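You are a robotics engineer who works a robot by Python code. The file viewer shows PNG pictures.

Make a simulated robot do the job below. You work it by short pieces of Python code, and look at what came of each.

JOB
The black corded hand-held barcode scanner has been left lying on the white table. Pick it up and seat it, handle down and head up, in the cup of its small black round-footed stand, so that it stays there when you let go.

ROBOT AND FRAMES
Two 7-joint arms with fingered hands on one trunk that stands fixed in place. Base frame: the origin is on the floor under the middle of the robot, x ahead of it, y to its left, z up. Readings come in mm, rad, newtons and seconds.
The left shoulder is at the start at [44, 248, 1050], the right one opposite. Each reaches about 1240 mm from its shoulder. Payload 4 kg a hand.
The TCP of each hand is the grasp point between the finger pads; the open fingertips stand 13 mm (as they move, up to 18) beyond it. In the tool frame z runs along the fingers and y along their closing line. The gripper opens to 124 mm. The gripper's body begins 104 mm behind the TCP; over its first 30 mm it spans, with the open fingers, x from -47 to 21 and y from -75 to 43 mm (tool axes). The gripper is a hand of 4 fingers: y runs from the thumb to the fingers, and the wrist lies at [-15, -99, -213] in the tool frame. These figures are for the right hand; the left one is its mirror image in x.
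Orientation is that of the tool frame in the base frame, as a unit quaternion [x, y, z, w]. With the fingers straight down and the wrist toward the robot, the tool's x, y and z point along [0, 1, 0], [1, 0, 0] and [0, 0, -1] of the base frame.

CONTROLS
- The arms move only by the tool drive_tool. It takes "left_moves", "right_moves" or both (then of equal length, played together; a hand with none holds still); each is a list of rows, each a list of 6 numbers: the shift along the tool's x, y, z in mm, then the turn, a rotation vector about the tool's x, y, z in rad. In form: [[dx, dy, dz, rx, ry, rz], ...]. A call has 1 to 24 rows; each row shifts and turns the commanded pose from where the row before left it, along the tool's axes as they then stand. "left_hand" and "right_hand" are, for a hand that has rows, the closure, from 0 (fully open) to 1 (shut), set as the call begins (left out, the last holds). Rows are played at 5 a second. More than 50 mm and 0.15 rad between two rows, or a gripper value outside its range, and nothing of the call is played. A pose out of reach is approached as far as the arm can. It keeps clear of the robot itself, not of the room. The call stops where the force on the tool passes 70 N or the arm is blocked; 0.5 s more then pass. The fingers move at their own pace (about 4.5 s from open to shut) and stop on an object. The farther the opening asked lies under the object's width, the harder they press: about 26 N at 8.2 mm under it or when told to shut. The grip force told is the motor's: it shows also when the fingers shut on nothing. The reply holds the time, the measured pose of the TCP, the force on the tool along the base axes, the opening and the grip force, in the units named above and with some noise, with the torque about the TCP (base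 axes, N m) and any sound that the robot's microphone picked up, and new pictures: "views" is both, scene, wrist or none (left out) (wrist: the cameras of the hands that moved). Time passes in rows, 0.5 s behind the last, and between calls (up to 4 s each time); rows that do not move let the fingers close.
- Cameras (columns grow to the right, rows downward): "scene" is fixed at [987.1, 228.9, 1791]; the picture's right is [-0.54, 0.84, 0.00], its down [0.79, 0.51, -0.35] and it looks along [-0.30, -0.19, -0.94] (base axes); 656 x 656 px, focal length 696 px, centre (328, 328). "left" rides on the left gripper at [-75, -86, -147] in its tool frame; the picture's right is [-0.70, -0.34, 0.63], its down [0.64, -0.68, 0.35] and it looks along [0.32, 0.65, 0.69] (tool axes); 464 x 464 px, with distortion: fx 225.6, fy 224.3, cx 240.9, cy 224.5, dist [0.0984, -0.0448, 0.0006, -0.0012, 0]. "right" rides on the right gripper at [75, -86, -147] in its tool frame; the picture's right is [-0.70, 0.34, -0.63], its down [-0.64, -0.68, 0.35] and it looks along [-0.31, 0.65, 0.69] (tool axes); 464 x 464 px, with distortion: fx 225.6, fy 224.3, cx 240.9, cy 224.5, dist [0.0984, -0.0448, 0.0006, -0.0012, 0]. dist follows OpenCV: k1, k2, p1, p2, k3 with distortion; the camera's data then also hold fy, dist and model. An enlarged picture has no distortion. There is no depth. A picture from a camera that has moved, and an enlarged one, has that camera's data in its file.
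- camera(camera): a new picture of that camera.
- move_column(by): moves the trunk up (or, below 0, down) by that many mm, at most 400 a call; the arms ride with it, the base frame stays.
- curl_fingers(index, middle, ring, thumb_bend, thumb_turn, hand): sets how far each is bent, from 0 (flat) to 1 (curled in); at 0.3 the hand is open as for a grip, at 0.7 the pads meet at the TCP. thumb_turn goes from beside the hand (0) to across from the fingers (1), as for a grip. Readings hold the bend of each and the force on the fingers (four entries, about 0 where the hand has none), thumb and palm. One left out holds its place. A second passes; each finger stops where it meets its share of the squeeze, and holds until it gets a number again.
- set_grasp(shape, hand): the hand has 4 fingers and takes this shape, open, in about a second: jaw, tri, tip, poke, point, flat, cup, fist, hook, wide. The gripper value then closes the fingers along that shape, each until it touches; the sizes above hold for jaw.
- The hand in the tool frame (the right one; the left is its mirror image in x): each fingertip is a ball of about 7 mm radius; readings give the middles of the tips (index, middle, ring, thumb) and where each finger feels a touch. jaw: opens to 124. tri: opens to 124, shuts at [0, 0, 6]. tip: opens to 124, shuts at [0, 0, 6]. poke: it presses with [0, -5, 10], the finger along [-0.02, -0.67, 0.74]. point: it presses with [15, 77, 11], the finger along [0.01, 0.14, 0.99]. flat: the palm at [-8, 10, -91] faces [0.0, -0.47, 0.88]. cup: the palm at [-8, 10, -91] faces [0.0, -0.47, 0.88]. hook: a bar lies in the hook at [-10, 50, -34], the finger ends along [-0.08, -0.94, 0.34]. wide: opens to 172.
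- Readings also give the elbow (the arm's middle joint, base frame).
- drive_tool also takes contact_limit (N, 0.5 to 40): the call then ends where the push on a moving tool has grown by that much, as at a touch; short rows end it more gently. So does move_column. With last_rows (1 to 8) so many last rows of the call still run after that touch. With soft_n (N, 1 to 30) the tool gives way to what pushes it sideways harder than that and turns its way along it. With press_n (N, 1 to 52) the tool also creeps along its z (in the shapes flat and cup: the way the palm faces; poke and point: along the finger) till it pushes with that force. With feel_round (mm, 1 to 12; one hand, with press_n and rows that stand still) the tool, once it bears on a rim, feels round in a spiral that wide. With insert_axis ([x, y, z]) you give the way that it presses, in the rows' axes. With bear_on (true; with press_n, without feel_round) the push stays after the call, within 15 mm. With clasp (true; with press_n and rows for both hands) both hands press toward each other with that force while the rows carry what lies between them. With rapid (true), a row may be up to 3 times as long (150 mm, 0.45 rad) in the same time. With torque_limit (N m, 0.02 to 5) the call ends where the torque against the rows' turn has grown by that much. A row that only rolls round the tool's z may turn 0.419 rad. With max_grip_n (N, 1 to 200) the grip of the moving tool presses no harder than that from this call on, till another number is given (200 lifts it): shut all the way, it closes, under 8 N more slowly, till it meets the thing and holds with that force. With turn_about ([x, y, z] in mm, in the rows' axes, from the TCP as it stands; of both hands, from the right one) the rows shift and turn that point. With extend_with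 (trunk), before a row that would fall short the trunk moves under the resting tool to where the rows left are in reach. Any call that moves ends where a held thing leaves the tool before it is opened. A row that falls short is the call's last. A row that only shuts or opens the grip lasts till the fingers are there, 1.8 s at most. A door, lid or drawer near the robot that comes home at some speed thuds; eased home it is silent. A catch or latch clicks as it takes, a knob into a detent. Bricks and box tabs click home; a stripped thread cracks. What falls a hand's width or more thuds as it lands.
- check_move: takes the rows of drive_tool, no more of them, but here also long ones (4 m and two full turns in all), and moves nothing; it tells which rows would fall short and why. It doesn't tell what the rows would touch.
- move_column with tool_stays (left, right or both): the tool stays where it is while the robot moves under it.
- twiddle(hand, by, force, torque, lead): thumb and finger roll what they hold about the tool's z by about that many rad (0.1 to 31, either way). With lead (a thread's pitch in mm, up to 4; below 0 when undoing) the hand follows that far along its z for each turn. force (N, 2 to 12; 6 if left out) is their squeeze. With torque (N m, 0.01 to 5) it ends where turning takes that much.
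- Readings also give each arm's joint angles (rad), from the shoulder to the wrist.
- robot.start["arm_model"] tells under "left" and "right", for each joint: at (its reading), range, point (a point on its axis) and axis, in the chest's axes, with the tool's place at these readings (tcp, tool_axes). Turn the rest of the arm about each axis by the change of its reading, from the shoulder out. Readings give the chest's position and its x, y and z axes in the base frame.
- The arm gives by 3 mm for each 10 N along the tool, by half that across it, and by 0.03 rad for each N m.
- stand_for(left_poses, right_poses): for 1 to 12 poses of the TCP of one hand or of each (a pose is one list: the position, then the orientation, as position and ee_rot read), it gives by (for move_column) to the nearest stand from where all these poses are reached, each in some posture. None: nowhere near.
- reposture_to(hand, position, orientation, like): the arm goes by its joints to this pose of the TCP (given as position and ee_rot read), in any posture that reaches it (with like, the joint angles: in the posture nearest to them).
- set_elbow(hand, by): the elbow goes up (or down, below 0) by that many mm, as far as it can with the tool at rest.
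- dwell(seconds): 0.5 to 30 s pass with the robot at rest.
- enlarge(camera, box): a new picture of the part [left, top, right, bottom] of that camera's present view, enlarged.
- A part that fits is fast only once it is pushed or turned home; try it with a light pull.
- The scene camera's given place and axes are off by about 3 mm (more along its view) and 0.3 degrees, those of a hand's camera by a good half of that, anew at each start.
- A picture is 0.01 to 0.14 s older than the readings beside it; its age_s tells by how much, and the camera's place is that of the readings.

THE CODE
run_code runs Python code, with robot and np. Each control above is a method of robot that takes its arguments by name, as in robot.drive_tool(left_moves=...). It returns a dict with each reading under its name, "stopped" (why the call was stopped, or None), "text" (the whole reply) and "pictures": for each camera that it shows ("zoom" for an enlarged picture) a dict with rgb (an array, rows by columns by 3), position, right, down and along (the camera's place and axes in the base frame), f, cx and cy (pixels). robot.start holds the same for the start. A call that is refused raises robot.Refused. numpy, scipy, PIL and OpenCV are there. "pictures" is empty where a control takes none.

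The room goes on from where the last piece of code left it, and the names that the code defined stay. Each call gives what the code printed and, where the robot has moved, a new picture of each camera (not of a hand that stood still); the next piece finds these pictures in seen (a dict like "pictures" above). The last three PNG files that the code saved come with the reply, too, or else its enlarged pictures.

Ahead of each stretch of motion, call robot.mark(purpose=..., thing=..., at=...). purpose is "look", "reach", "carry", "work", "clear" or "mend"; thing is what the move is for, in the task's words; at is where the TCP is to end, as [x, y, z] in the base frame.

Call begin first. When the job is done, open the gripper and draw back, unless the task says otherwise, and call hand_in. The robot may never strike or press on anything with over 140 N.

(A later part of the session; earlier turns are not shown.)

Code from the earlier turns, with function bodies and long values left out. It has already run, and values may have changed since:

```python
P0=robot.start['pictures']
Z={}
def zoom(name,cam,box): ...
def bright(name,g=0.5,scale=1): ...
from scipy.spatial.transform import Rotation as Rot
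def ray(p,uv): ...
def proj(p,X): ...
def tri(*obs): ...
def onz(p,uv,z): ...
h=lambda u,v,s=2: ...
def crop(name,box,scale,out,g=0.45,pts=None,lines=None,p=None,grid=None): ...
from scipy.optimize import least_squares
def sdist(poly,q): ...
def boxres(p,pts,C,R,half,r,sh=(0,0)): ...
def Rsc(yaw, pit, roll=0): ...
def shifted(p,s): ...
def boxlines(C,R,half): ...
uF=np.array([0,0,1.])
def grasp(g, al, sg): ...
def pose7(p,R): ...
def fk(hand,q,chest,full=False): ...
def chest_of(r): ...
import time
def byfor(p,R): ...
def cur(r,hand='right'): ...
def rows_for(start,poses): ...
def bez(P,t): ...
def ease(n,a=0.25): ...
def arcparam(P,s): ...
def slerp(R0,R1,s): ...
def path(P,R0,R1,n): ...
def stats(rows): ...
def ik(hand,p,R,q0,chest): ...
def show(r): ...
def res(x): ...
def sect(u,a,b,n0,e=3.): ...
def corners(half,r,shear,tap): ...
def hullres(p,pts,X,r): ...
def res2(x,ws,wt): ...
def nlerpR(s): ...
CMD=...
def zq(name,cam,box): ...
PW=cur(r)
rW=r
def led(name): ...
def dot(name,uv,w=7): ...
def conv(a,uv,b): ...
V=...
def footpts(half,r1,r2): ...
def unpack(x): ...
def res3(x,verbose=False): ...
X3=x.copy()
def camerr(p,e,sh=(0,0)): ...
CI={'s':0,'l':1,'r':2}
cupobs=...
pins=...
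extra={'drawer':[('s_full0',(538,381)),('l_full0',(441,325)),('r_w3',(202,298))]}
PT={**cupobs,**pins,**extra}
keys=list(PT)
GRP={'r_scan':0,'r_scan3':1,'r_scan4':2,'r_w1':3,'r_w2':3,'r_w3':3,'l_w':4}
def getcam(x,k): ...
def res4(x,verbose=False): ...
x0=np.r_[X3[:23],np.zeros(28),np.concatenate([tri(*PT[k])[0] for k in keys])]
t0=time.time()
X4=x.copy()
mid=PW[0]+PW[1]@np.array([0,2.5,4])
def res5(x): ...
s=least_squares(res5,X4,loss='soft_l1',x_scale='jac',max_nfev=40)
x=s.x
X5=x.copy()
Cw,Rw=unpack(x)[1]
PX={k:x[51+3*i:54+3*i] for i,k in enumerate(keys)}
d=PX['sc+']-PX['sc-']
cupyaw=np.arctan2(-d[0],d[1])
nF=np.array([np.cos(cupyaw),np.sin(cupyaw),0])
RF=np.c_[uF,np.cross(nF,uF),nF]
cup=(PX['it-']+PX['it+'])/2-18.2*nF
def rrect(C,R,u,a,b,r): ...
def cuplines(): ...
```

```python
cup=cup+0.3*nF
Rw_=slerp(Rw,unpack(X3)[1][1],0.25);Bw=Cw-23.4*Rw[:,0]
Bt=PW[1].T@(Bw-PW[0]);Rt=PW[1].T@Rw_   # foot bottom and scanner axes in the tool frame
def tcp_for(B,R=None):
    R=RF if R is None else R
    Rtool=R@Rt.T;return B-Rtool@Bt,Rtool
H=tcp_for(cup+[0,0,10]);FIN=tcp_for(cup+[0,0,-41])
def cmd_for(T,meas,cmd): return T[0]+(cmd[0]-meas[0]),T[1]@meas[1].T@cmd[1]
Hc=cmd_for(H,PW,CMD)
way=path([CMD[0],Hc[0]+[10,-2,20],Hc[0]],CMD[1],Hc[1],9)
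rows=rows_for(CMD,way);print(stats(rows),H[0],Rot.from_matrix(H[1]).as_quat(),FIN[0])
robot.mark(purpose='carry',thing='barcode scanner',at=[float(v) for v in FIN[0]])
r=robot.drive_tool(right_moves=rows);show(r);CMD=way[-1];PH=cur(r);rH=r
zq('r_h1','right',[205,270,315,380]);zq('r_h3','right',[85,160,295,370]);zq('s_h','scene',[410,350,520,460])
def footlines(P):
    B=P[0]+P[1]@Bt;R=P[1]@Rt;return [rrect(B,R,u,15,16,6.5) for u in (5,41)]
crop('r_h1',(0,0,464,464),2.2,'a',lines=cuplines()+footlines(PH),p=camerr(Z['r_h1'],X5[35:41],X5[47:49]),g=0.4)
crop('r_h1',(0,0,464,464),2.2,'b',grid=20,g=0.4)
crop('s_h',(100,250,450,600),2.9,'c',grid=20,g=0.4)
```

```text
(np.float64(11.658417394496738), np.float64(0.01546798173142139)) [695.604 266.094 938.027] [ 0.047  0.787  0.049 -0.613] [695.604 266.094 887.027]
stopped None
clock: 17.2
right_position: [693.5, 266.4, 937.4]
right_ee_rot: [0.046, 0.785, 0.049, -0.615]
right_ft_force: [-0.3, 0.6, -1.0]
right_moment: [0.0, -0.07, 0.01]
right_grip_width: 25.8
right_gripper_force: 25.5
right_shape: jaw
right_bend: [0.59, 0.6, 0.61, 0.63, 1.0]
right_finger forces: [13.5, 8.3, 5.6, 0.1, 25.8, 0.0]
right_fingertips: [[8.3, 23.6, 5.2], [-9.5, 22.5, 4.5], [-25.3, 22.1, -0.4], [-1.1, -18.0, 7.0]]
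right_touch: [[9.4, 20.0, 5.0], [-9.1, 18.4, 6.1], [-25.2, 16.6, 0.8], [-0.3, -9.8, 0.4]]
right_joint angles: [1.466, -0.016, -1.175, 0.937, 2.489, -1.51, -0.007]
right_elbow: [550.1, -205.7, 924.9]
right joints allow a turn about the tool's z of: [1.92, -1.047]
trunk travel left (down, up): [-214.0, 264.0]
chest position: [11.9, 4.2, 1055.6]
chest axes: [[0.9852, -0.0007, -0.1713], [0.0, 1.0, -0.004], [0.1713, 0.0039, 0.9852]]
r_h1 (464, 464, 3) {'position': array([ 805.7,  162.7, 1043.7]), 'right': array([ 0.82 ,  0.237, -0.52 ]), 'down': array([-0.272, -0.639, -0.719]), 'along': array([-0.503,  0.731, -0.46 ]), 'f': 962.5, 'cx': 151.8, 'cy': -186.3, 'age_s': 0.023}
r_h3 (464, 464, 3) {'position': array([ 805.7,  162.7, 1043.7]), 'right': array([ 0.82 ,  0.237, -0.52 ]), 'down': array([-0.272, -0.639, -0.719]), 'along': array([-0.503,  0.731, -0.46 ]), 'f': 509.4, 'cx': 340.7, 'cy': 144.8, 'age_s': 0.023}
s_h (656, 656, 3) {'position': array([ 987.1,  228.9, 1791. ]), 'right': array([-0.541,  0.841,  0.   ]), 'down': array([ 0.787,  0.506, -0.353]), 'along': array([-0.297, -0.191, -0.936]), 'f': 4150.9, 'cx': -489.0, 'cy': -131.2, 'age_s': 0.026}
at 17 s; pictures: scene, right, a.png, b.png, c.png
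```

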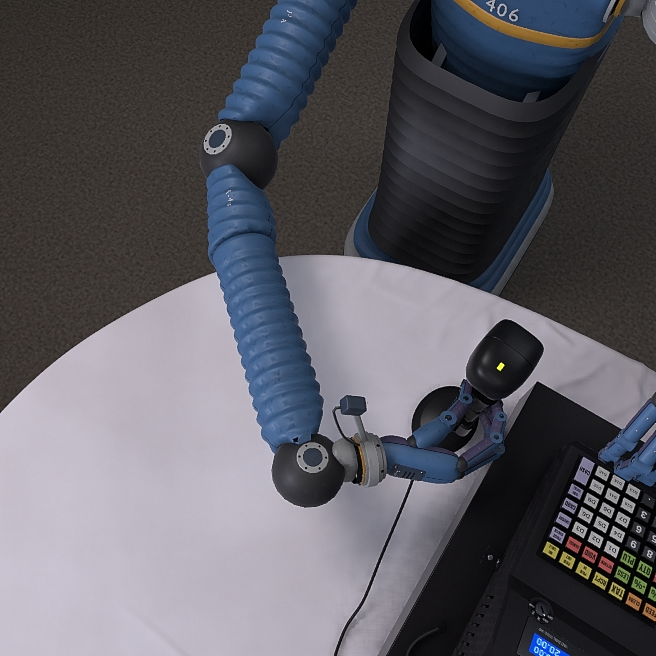

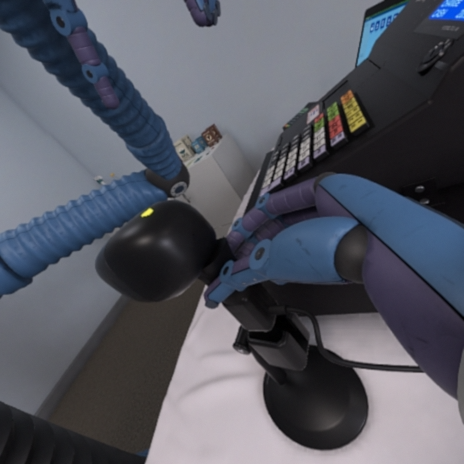

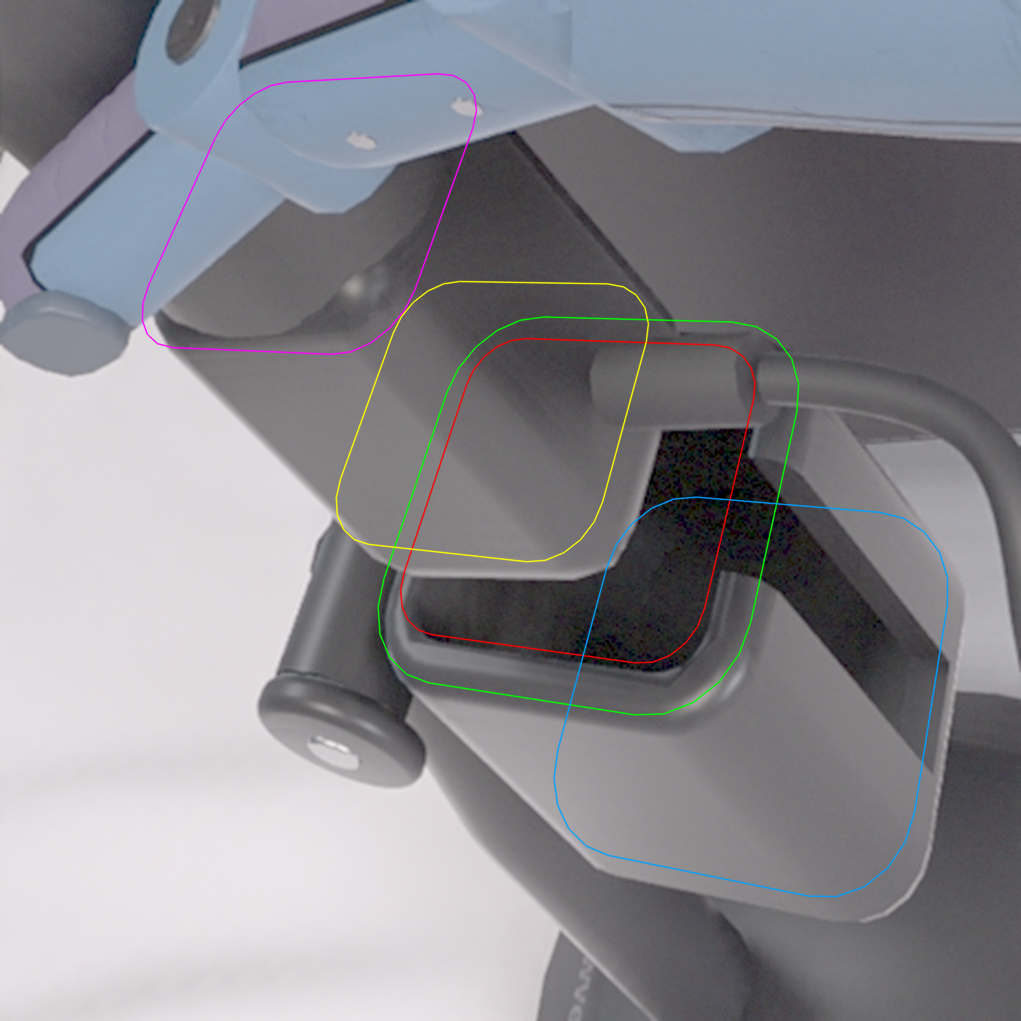

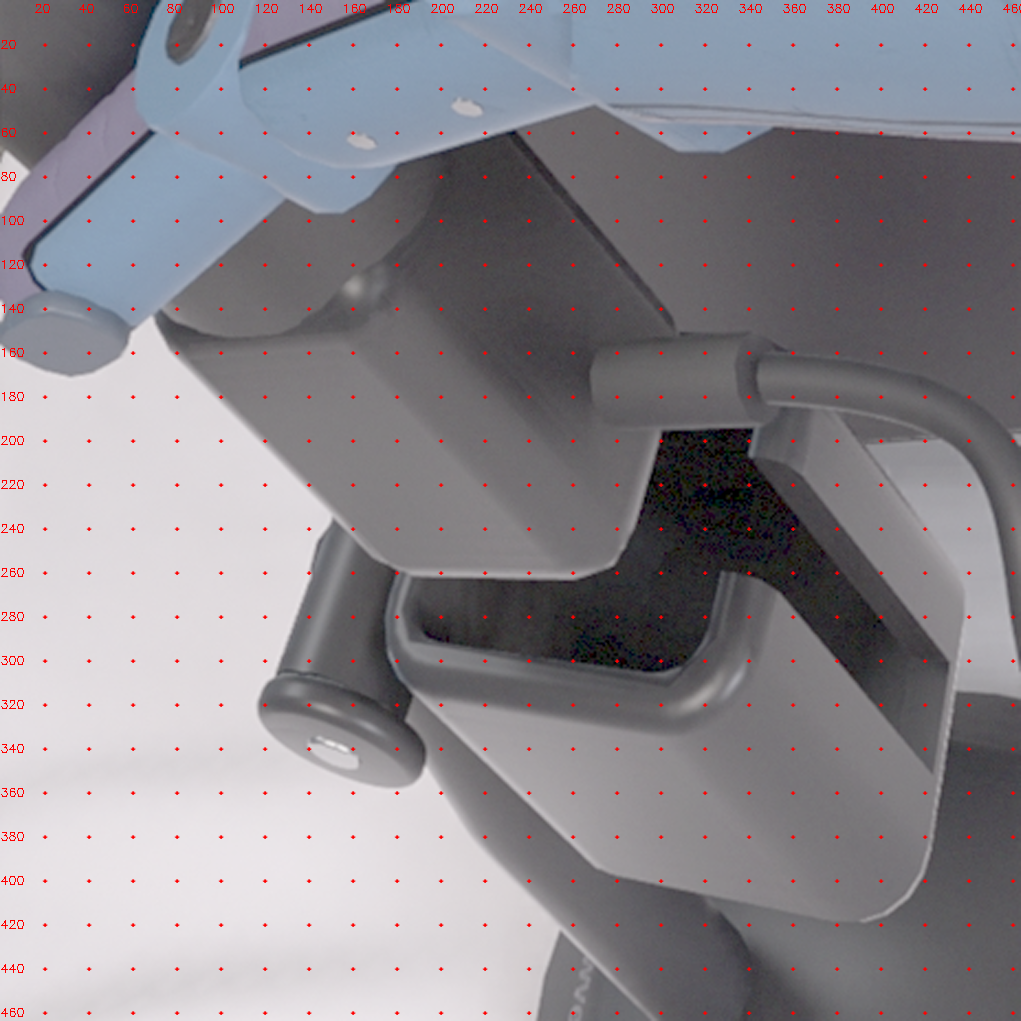

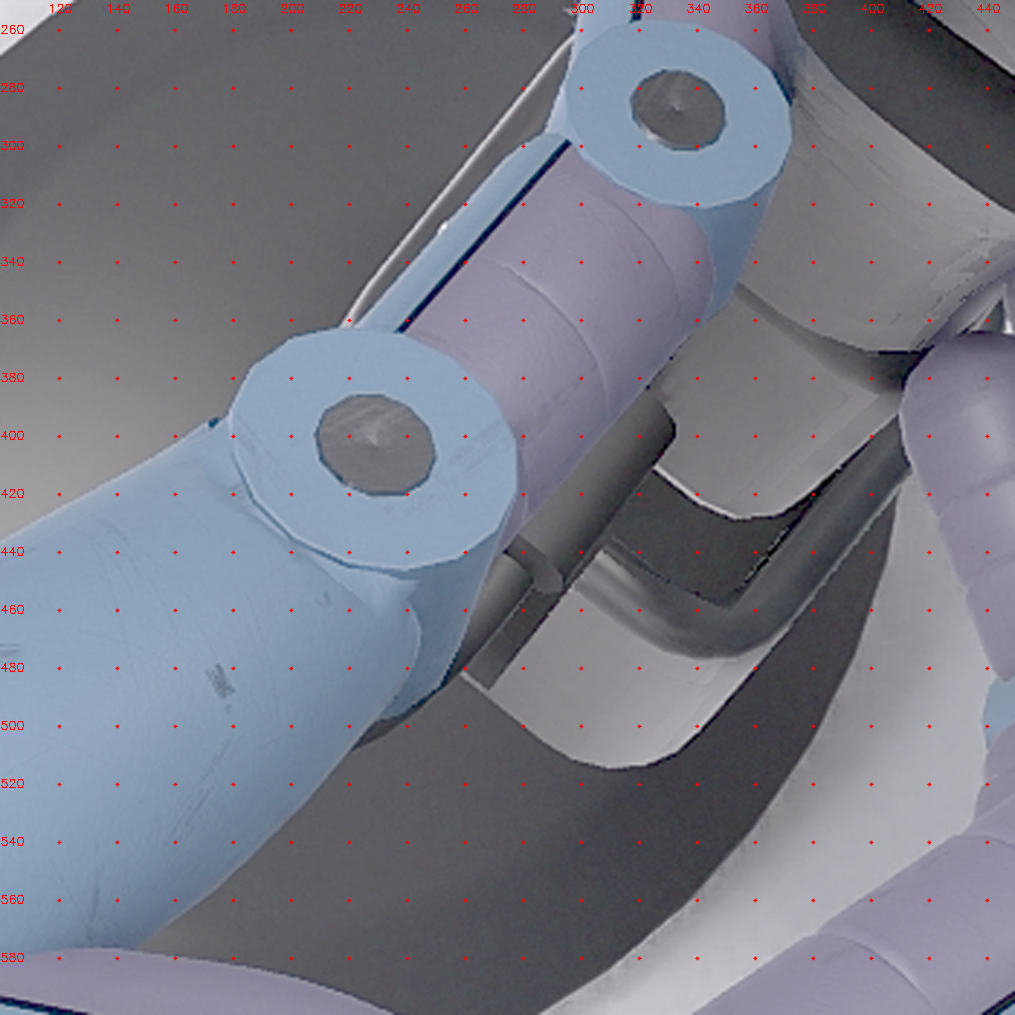

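```python
def grab(tag):
    zq('r_%s1'%tag,'right',[205,270,315,380]);zq('r_%s3'%tag,'right',[85,160,295,370]);zq('s_%s'%tag,'scene',[410,350,520,460])
zq('l_h','left',[384,190,464,270])
FP=footpts(X5[6:9],X5[9],X5[16]);FE=[np.array([X5[10+2*j],0,X5[11+2*j]]) for j in range(3)]
def fitpose(P,cupo,sils,fts):
    R0=P[1]@Rt;C0=P[0]+P[1]@Bt+23.4*R0[:,0]
    def cam(k,x):
        e=X5[23+6*CI[k[0]]:29+6*CI[k[0]]].copy()
        if k[0]=='r': e=e+x[6:12]
        return camerr(Z[k],e)
    def f(x,v=False):
        C=C0+x[:3];R=Rot.from_rotvec(x[3:6]).as_matrix()@R0;o=[]
        for k,kk,uv in cupo:
            oo,d=ray(cam(k,x),uv);e=np.cross(PX[kk]-oo,d);o+=list(e/0.4)
            if v:print(kk,np.linalg.norm(e).round(2))
        for k,sl,sg in sils:
            e=hullres(cam(k,x),sl,C+FP@R.T,X5[16]);o+=list(e/sg)
            if v:print(k,e.round(2))
        for k,j,uv,sg in fts:
            oo,d=ray(cam(k,x),uv);e=np.cross(C+R@FE[j]-oo,d);o+=list(e/sg)
            if v:print(k,j,np.linalg.norm(e).round(2))
        return np.r_[o,x[6:9]/1.0,x[9:12]/0.003,x[:3]/4,x[3:6]/0.1]
    s=least_squares(f,np.zeros(12),loss='soft_l1',x_scale='jac');x=s.x;f(x,True);print(x)
    R=Rot.from_rotvec(x[3:6]).as_matrix()@R0;return C0+x[:3]-23.4*R[:,0],R
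R0=PH[1]@Rt;C0=PH[0]+PH[1]@Bt+23.4*R0[:,0]
pp=proj(camerr(Z['s_h'],X5[23:29]),C0+R0@FE[0])[0];print(pp,dot('s_h',pp,12),dot('r_h3',(232,166),10),led('r_h3'),led('s_h'),led('l_h'))
Bh,Rh=fitpose(PH,[('r_h1',a,b) for a,b in [('it-',(328,260)),('it+',(340,207)),('ot-',(350,264)),('ot+',(362,210)),('ob-',(424,352)),('ob+',(431,301)),('sc-',(151,341))]],
 [('r_h1',[(72,147),(80,160),(120,202),(160,245),(172,256),(185,261),(220,262),(260,263),(278,257),(288,238),(299,197),(307,148),(270,102),(235,60)],0.2),('s_h',[(325,412),(340,423),(355,429),(375,423),(390,411)],0.3)],
 [('r_h1',2,(346,171),0.4),('s_h',2,(279,444),0.6),('r_h3',0,dot('r_h3',(232,166),10),0.3),('s_h',0,dot('s_h',pp,12),0.4),('s_h',1,led('s_h'),1.2),('l_h',1,led('l_h'),1.2)])
print('foot bottom in cup frame (up, side, back)',RF.T@(Bh-cup));print(RF.T@Rh,np.degrees(Rot.from_matrix(RF.T@Rh).as_rotvec()))
crop('s_h',(300,40,656,400),2.5,'a',grid=20)
crop('l_h',(0,0,464,464),1.5,'b')
```

```text
l_h (464, 464, 3) {'position': array([ 576.3,  330.4, 1247.5]), 'right': array([-0.338, -0.697, -0.633]), 'down': array([-0.682,  0.645, -0.345]), 'along': array([ 0.648,  0.315, -0.693]), 'f': 1342.2, 'cx': -813.6, 'cy': 200.6, 'age_s': 0.045}
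[435.035 230.456] (np.int64(431), np.int64(229)) (np.int64(233), np.int64(167)) (np.float64(132.6244131455399), np.float64(118.15962441314554)) (np.float64(540.0210896309314), np.float64(98.93936731107206)) (np.float64(248.96361406377758), np.float64(57.288225674570725))
it- 0.21
it+ 0.14
ot- 0.48
ot+ 0.67
ob- 0.45
ob+ 0.09
sc- 0.4
r_h1 [ 0.08 -0.46 -0.28  0.11  0.12  0.19  0.06 -0.07  0.09 -0.41 -0.21  0.02
 -0.16  0.18]
s_h [ 0.11  0.11  0.22 -0.2   0.33]
r_h1 2 0.31
s_h 2 0.38
r_h3 0 0.22
s_h 0 0.59
s_h 1 1.97
l_h 1 1.28
[ 1.281  0.082 -1.36   0.006 -0.02   0.029 -0.291 -0.257  1.487  0.002
 -0.001  0.   ]
foot bottom in cup frame (up, side, back) [ 8.053 -0.541 -0.758]
[[ 1.    -0.009  0.014]
 [ 0.01   0.999 -0.031]
 [-0.014  0.032  0.999]] [1.802 0.81  0.54 ]
at 17 s; pictures: a.png, b.png
```

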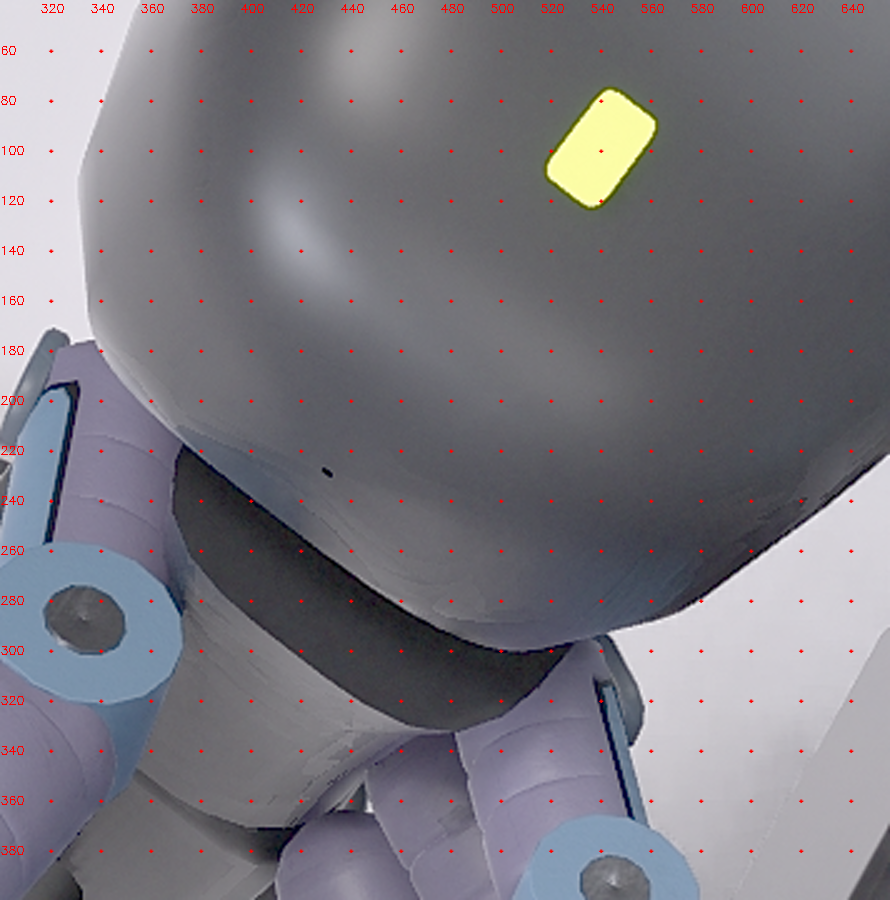

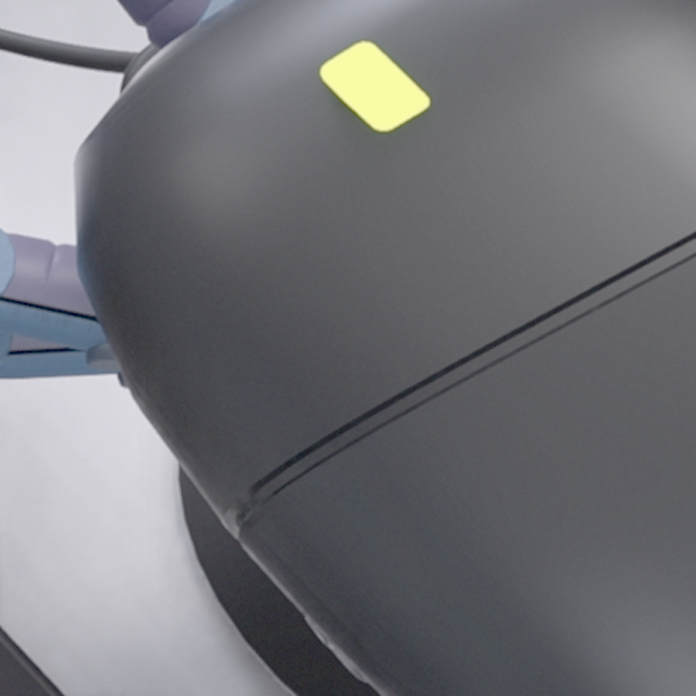

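```python
Bt=PH[1].T@(Bh-PH[0]);Rt=PH[1].T@Rh
T1=cmd_for(tcp_for(cup+[0,0,2]-0.3*nF),PH,CMD)
way=[((CMD[0]+T1[0])/2,slerp(CMD[1],T1[1],0.5)),T1]+[(T1[0]-[0,0,d],T1[1]) for d in np.linspace(0,30,9)[1:]]
rows=rows_for(CMD,way);print(stats(rows))
robot.mark(purpose='carry',thing='barcode scanner',at=[float(v) for v in tcp_for(cup+[0,0,-41])[0]])
r=robot.drive_tool(right_moves=rows,contact_limit=4);show(r);PI=cur(r)
if not r['stopped']: CMD=way[-1]
print(RF.T@(PI[0]+PI[1]@Bt-cup))
grab('i')
crop('r_i1',(0,0,464,464),2.2,'b',grid=20,g=0.4)
crop('s_i',(0,0,656,656),1.5,'c',g=0.4,lines=cuplines(),p=camerr(Z['s_i'],X5[23:29]))
```

```text
(np.float64(3.7500000000000027), np.float64(0.017871098836763934))
stopped None
clock: 19.6
right_position: [695.3, 268.1, 901.8]
right_ee_rot: [0.063, 0.781, 0.054, -0.619]
right_ft_force: [0.0, 0.5, -2.0]
right_moment: [-0.01, -0.1, 0.0]
right_grip_width: 25.7
right_gripper_force: 25.6
right_shape: jaw
right_bend: [0.59, 0.6, 0.61, 0.63, 1.0]
right_finger forces: [14.0, 7.8, 4.8, 0.1, 25.3, 0.0]
right_fingertips: [[8.3, 23.6, 5.2], [-9.5, 22.5, 4.5], [-25.3, 22.1, -0.4], [-1.1, -18.0, 7.0]]
right_touch: [[9.0, 20.6, 5.4], [-8.5, 17.3, 5.7], [-24.7, 16.9, 0.6], [1.1, -9.9, 0.1]]
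right_joint angles: [1.424, -0.007, -1.175, 0.941, 2.457, -1.484, -0.016]
right_elbow: [541.6, -208.7, 908.0]
right joints allow a turn about the tool's z of: [1.92, -1.047]
trunk travel left (down, up): [-214.0, 264.0]
chest position: [11.9, 4.2, 1055.5]
chest axes: [[0.9852, -0.0007, -0.1714], [0.0, 1.0, -0.0039], [0.1714, 0.0039, 0.9852]]
[-27.505  -1.714   0.115]
r_i1 (464, 464, 3) {'position': array([ 806.4,  160.4, 1009.2]), 'right': array([ 0.822,  0.208, -0.531]), 'down': array([-0.297, -0.638, -0.71 ]), 'along': array([-0.486,  0.742, -0.463]), 'f': 962.5, 'cx': 151.8, 'cy': -186.3, 'age_s': 0.053}
r_i3 (464, 464, 3) {'position': array([ 806.4,  160.4, 1009.2]), 'right': array([ 0.822,  0.208, -0.531]), 'down': array([-0.297, -0.638, -0.71 ]), 'along': array([-0.486,  0.742, -0.463]), 'f': 509.4, 'cx': 340.7, 'cy': 144.8, 'age_s': 0.053}
s_i (656, 656, 3) {'position': array([ 987.1,  228.9, 1791. ]), 'right': array([-0.541,  0.841,  0.   ]), 'down': array([ 0.787,  0.506, -0.353]), 'along': array([-0.297, -0.191, -0.936]), 'f': 4150.9, 'cx': -489.0, 'cy': -131.2, 'age_s': 0.022}
at 20 s; pictures: scene, right, b.png, c.png
```

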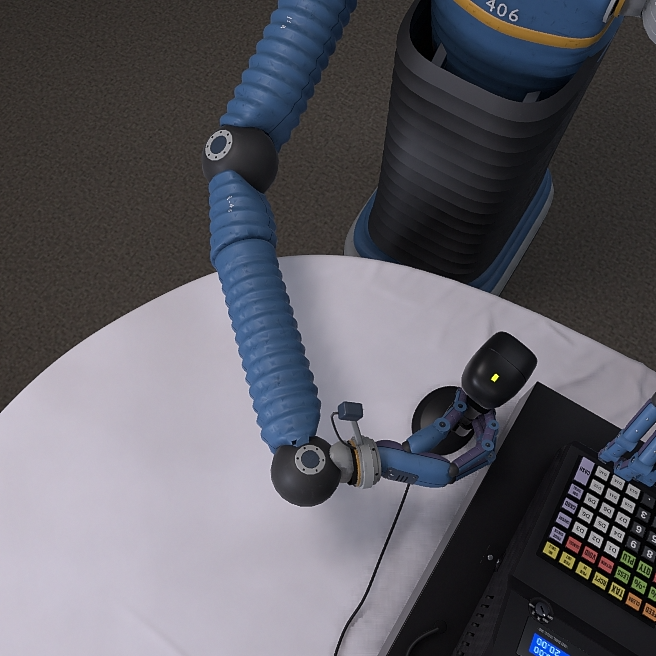

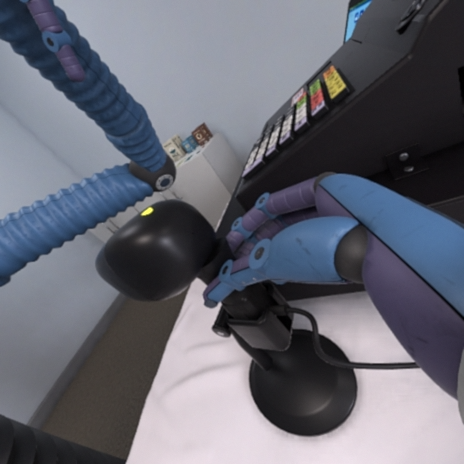

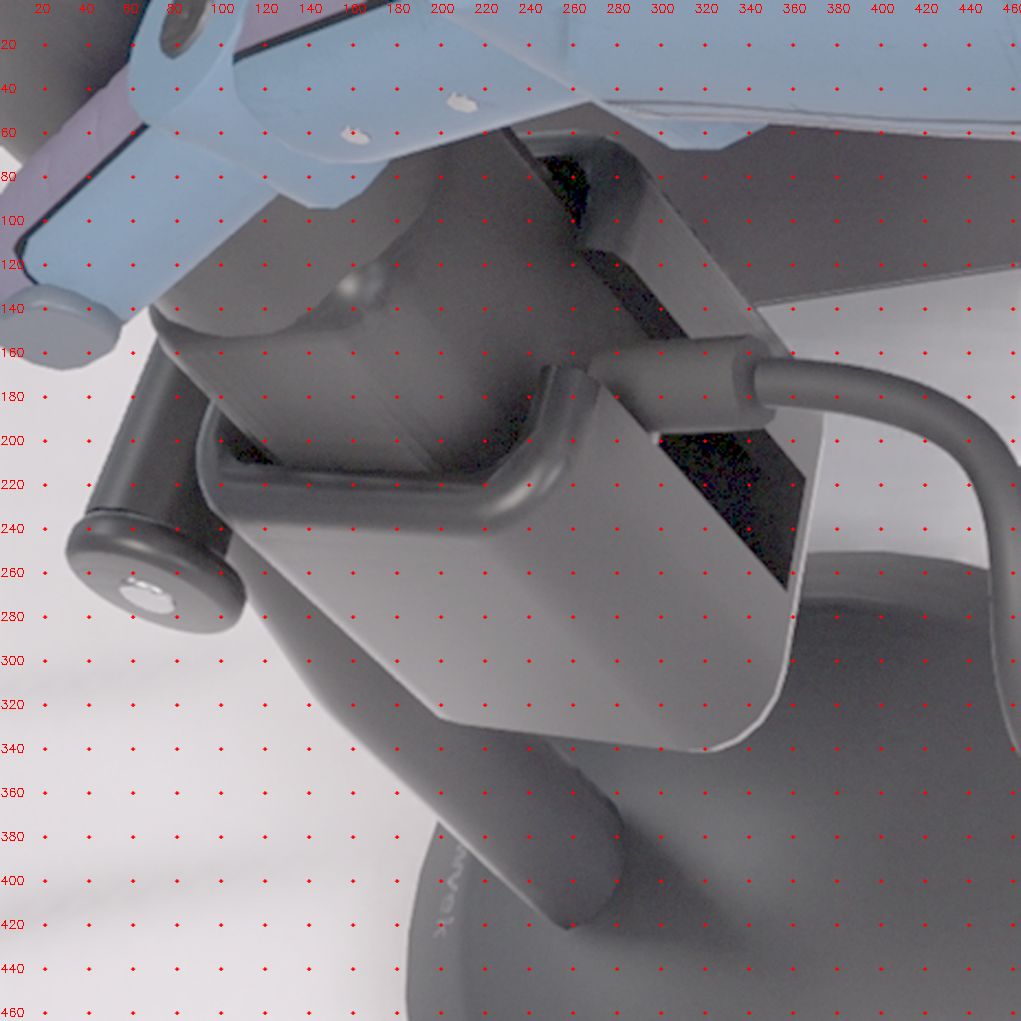

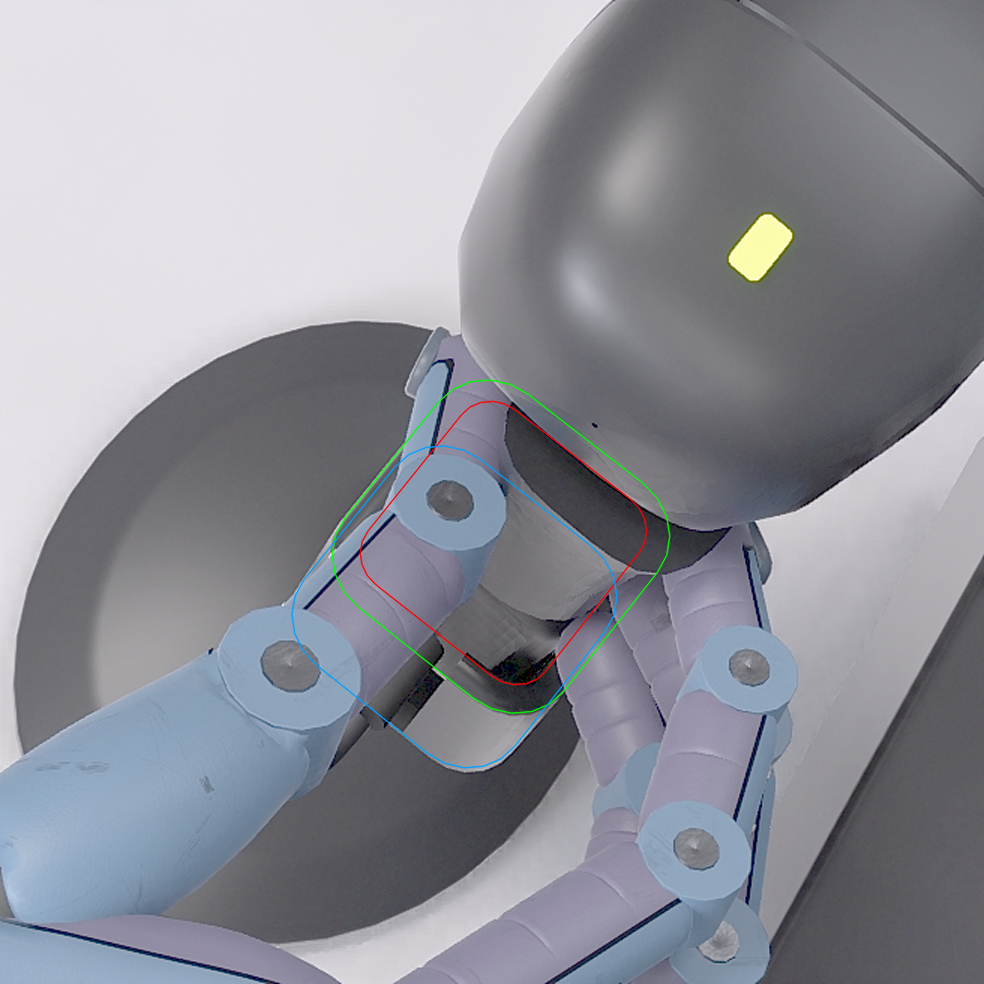

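```python
print('drawer edge',[onz(camerr(P0['scene'],X5[23:29]),uv,854) for uv in((538,381),(470,498),(383,654))])
robot.mark(purpose='carry',thing='barcode scanner',at=[float(v) for v in tcp_for(cup+[0,0,-41])[0]])
r=robot.curl_fingers(ring=0.52,hand='right');show(r)
if r['right_finger forces'][4]>8:
    way=[(CMD[0]+RF[:,1]*min(1,d/4)*0.8-[0,0,d],CMD[1]) for d in (3,6,9,11,12.5,13.5,14.5,15.5,16.5)]
    rows=rows_for(CMD,way)
    r=robot.drive_tool(right_moves=rows,contact_limit=4);show(r);PJ=cur(r)
    if not r['stopped']: CMD=way[-1]
    print(RF.T@(PJ[0]+PJ[1]@Bt-cup))
grab('j')
crop('r_j1',(0,0,464,464),2.2,'b',grid=20,g=0.4)
crop('s_j',(0,0,656,656),1.5,'c',g=0.4,lines=cuplines(),p=camerr(Z['s_j'],X5[23:29]))
```

```text
drawer edge [array([594.296, 333.711, 854.   ]), array([789.045, 329.83 , 854.   ]), array([1013.405,  329.133,  854.   ])]
stopped None
clock: 20.5
right_position: [695.3, 268.0, 901.9]
right_ee_rot: [0.063, 0.781, 0.054, -0.619]
right_ft_force: [0.6, 0.4, -2.7]
right_mean force: [0.3, -0.16, -1.94]
right_moment: [-0.04, -0.07, 0.01]
right_grip_width: 27.5
right_gripper_force: 24.4
right_shape: fingers
right_bend: [0.58, 0.6, 0.52, 0.64, 1.0]
right_finger forces: [14.4, 10.5, 0.1, 0.1, 24.5, 0.0]
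right_fingertips: [[8.3, 23.6, 5.2], [-9.9, 22.8, 5.2], [-25.1, 35.1, -0.5], [-0.8, -16.8, 5.8]]
right_touch: [[9.8, 21.2, 4.6], [-9.1, 19.3, 6.2], -, [0.8, -9.2, -0.5]]
right_joint angles: [1.426, -0.007, -1.175, 0.941, 2.457, -1.484, -0.016]
right_elbow: [541.6, -208.7, 908.0]
trunk travel left (down, up): [-214.0, 264.0]
chest position: [11.9, 4.1, 1055.5]
chest axes: [[0.9852, -0.0007, -0.1713], [0.0, 1.0, -0.0039], [0.1713, 0.0038, 0.9852]]
stopped stopped in row 7 (right hand): the force on the tool changed by as much as was asked; the commanded pose now lies on the row's line, as far along as the tool got
clock: 22.4
right_position: [696.4, 267.0, 888.0]
right_ee_rot: [0.063, 0.782, 0.056, -0.618]
right_ft_force: [1.1, -1.3, 1.4]
right_moment: [0.06, -0.03, -0.01]
right_grip_width: 27.5
right_gripper_force: 24.7
right_shape: fingers
right_bend: [0.58, 0.6, 0.52, 0.64, 1.0]
right_finger forces: [14.1, 10.2, 0.0, 0.1, 25.2, 0.0]
right_fingertips: [[9.5, 23.6, 4.6], [-9.9, 22.8, 5.2], [-25.1, 35.1, -0.5], [0.4, -16.9, 7.8]]
right_touch: [[10.6, 21.2, 5.2], [-8.8, 19.4, 5.8], -, [0.7, -9.3, -1.6]]
right_joint angles: [1.417, -0.01, -1.187, 0.929, 2.463, -1.484, -0.037]
right_elbow: [541.8, -209.3, 902.1]
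right joints allow a turn about the tool's z of: [1.92, -1.047]
trunk travel left (down, up): [-214.0, 263.0]
chest position: [11.8, 4.0, 1055.3]
chest axes: [[0.9852, -0.0007, -0.1714], [0.0, 1.0, -0.0038], [0.1714, 0.0037, 0.9852]]
stopped in row 7 (right hand): the force on the tool changed by as much as was asked; the commanded pose now lies on the row's line, as far along as the tool got
[-41.317  -1.011   1.536]
r_j1 (464, 464, 3) {'position': array([806.1, 161.1, 995.6]), 'right': array([ 0.823,  0.207, -0.53 ]), 'down': array([-0.298, -0.636, -0.711]), 'along': array([-0.484,  0.743, -0.462]), 'f': 962.5, 'cx': 151.8, 'cy': -186.3, 'age_s': 0.035}
r_j3 (464, 464, 3) {'position': array([806.1, 161.1, 995.6]), 'right': array([ 0.823,  0.207, -0.53 ]), 'down': array([-0.298, -0.636, -0.711]), 'along': array([-0.484,  0.743, -0.462]), 'f': 509.4, 'cx': 340.7, 'cy': 144.8, 'age_s': 0.035}
s_j (656, 656, 3) {'position': array([ 987.1,  228.9, 1791. ]), 'right': array([-0.541,  0.841,  0.   ]), 'down': array([ 0.787,  0.506, -0.353]), 'along': array([-0.297, -0.191, -0.936]), 'f': 4150.9, 'cx': -489.0, 'cy': -131.2, 'age_s': 0.037}
at 22 s; pictures: scene, right, b.png, c.png
```

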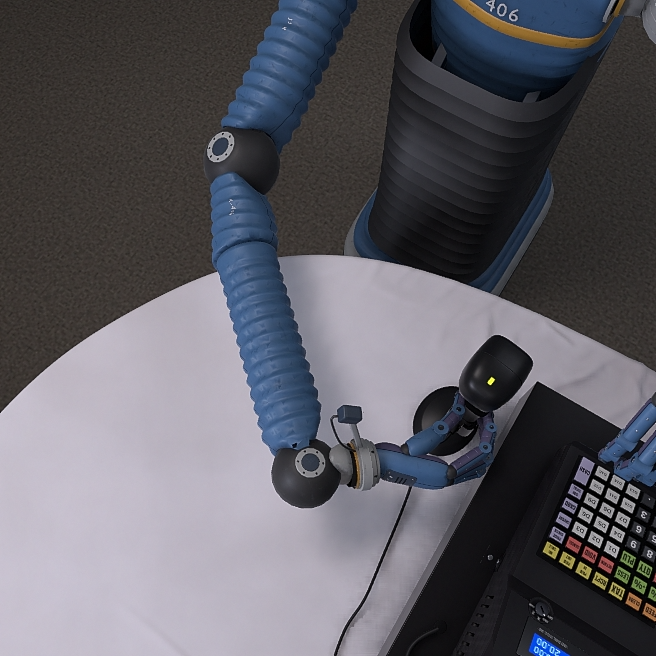

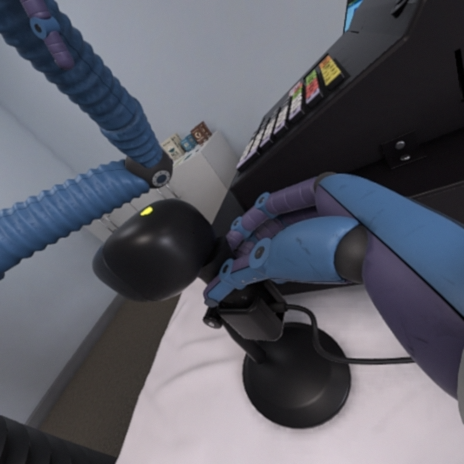

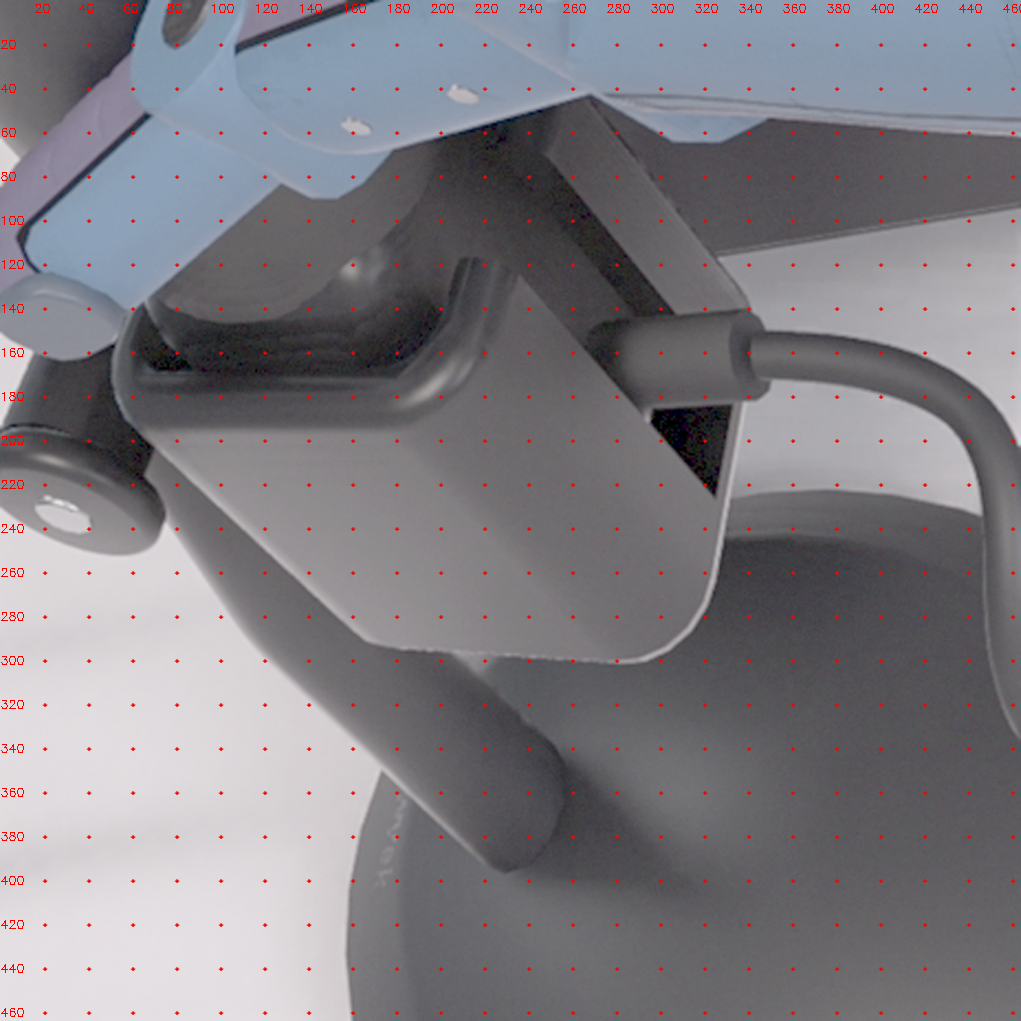

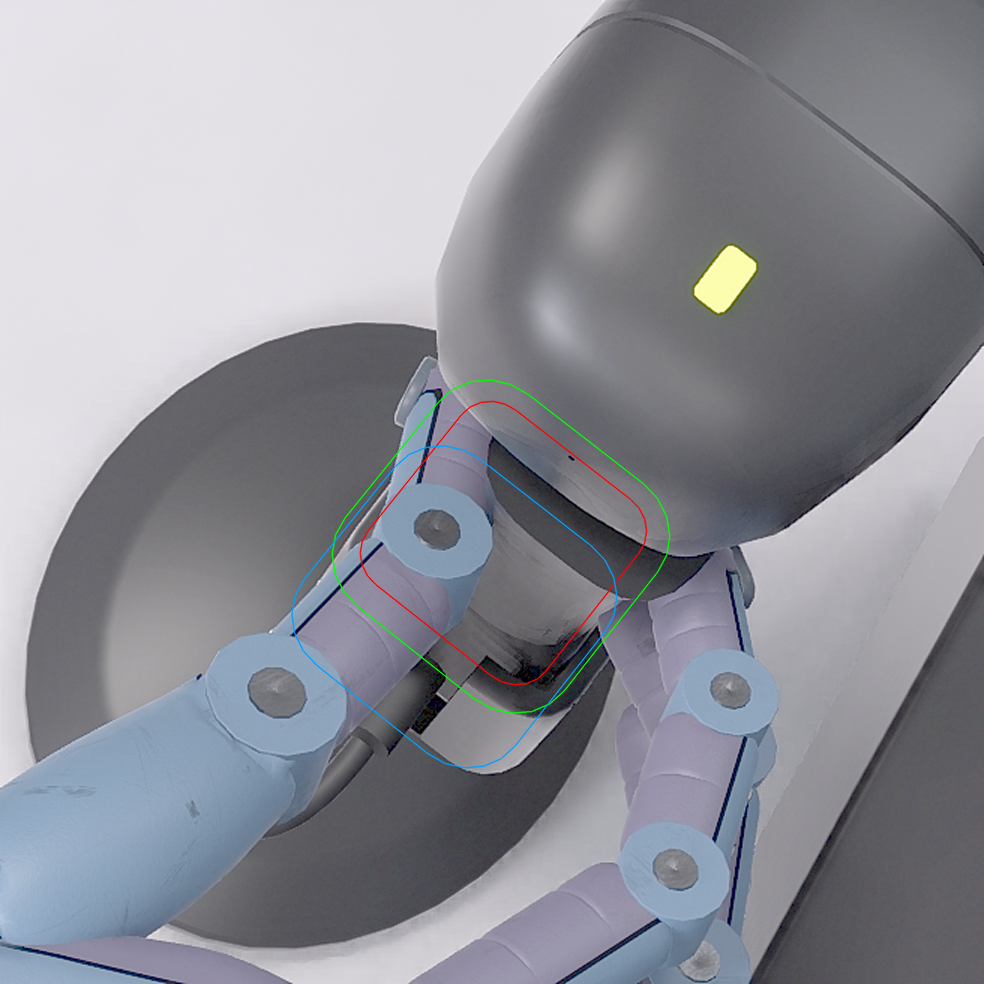

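```python
END=np.array([815.,195.,965.])
robot.mark(purpose='clear',thing='barcode scanner',at=[float(v) for v in END])
r=robot.drive_tool(right_moves=[[0]*6],right_hand=0.55);show(r);PK=cur(r)
grab('k')
crop('r_k3',(0,0,464,464),2.2,'b',g=0.4)
crop('s_k',(0,0,656,656),1.5,'c',g=0.4,lines=cuplines(),p=camerr(Z['s_k'],X5[23:29]))
```

```text
stopped None
clock: 24.2
right_position: [695.9, 267.1, 887.9]
right_ee_rot: [0.063, 0.781, 0.054, -0.619]
right_ft_force: [0.4, 0.2, 0.8]
right_mean force: [0.39, 0.0, 0.54]
right_moment: [0.01, -0.02, -0.02]
right_grip_width: 55.0
right_gripper_force: 0.1
right_shape: jaw
right_bend: [0.52, 0.52, 0.45, 0.52, 1.0]
right_finger forces: [0.1, 0.0, 0.0, 0.0, 0.0, 0.0]
right_fingertips: [[8.4, 35.1, 4.6], [-8.5, 34.8, 4.8], [-25.6, 46.6, 0.2], [0.1, -35.4, 5.5]]
right_joint angles: [1.417, -0.009, -1.187, 0.93, 2.463, -1.484, -0.035]
right_elbow: [541.8, -209.3, 902.1]
right joints allow a turn about the tool's z of: [1.92, -1.047]
trunk travel left (down, up): [-214.0, 263.0]
chest position: [11.8, 4.1, 1055.3]
chest axes: [[0.9852, -0.0007, -0.1714], [0.0, 1.0, -0.0039], [0.1714, 0.0038, 0.9852]]
r_k1 (464, 464, 3) {'position': array([805.6, 161.3, 995.4]), 'right': array([ 0.822,  0.206, -0.531]), 'down': array([-0.299, -0.637, -0.71 ]), 'along': array([-0.485,  0.743, -0.462]), 'f': 962.5, 'cx': 151.8, 'cy': -186.3, 'age_s': 0.048}
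r_k3 (464, 464, 3) {'position': array([805.6, 161.3, 995.4]), 'right': array([ 0.822,  0.206, -0.531]), 'down': array([-0.299, -0.637, -0.71 ]), 'along': array([-0.485,  0.743, -0.462]), 'f': 509.4, 'cx': 340.7, 'cy': 144.8, 'age_s': 0.048}
s_k (656, 656, 3) {'position': array([ 987.1,  228.9, 1791. ]), 'right': array([-0.541,  0.841,  0.   ]), 'down': array([ 0.787,  0.506, -0.353]), 'along': array([-0.297, -0.191, -0.936]), 'f': 4150.9, 'cx': -489.0, 'cy': -131.2, 'age_s': 0.051}
at 24 s; pictures: scene, right, b.png, c.png
```

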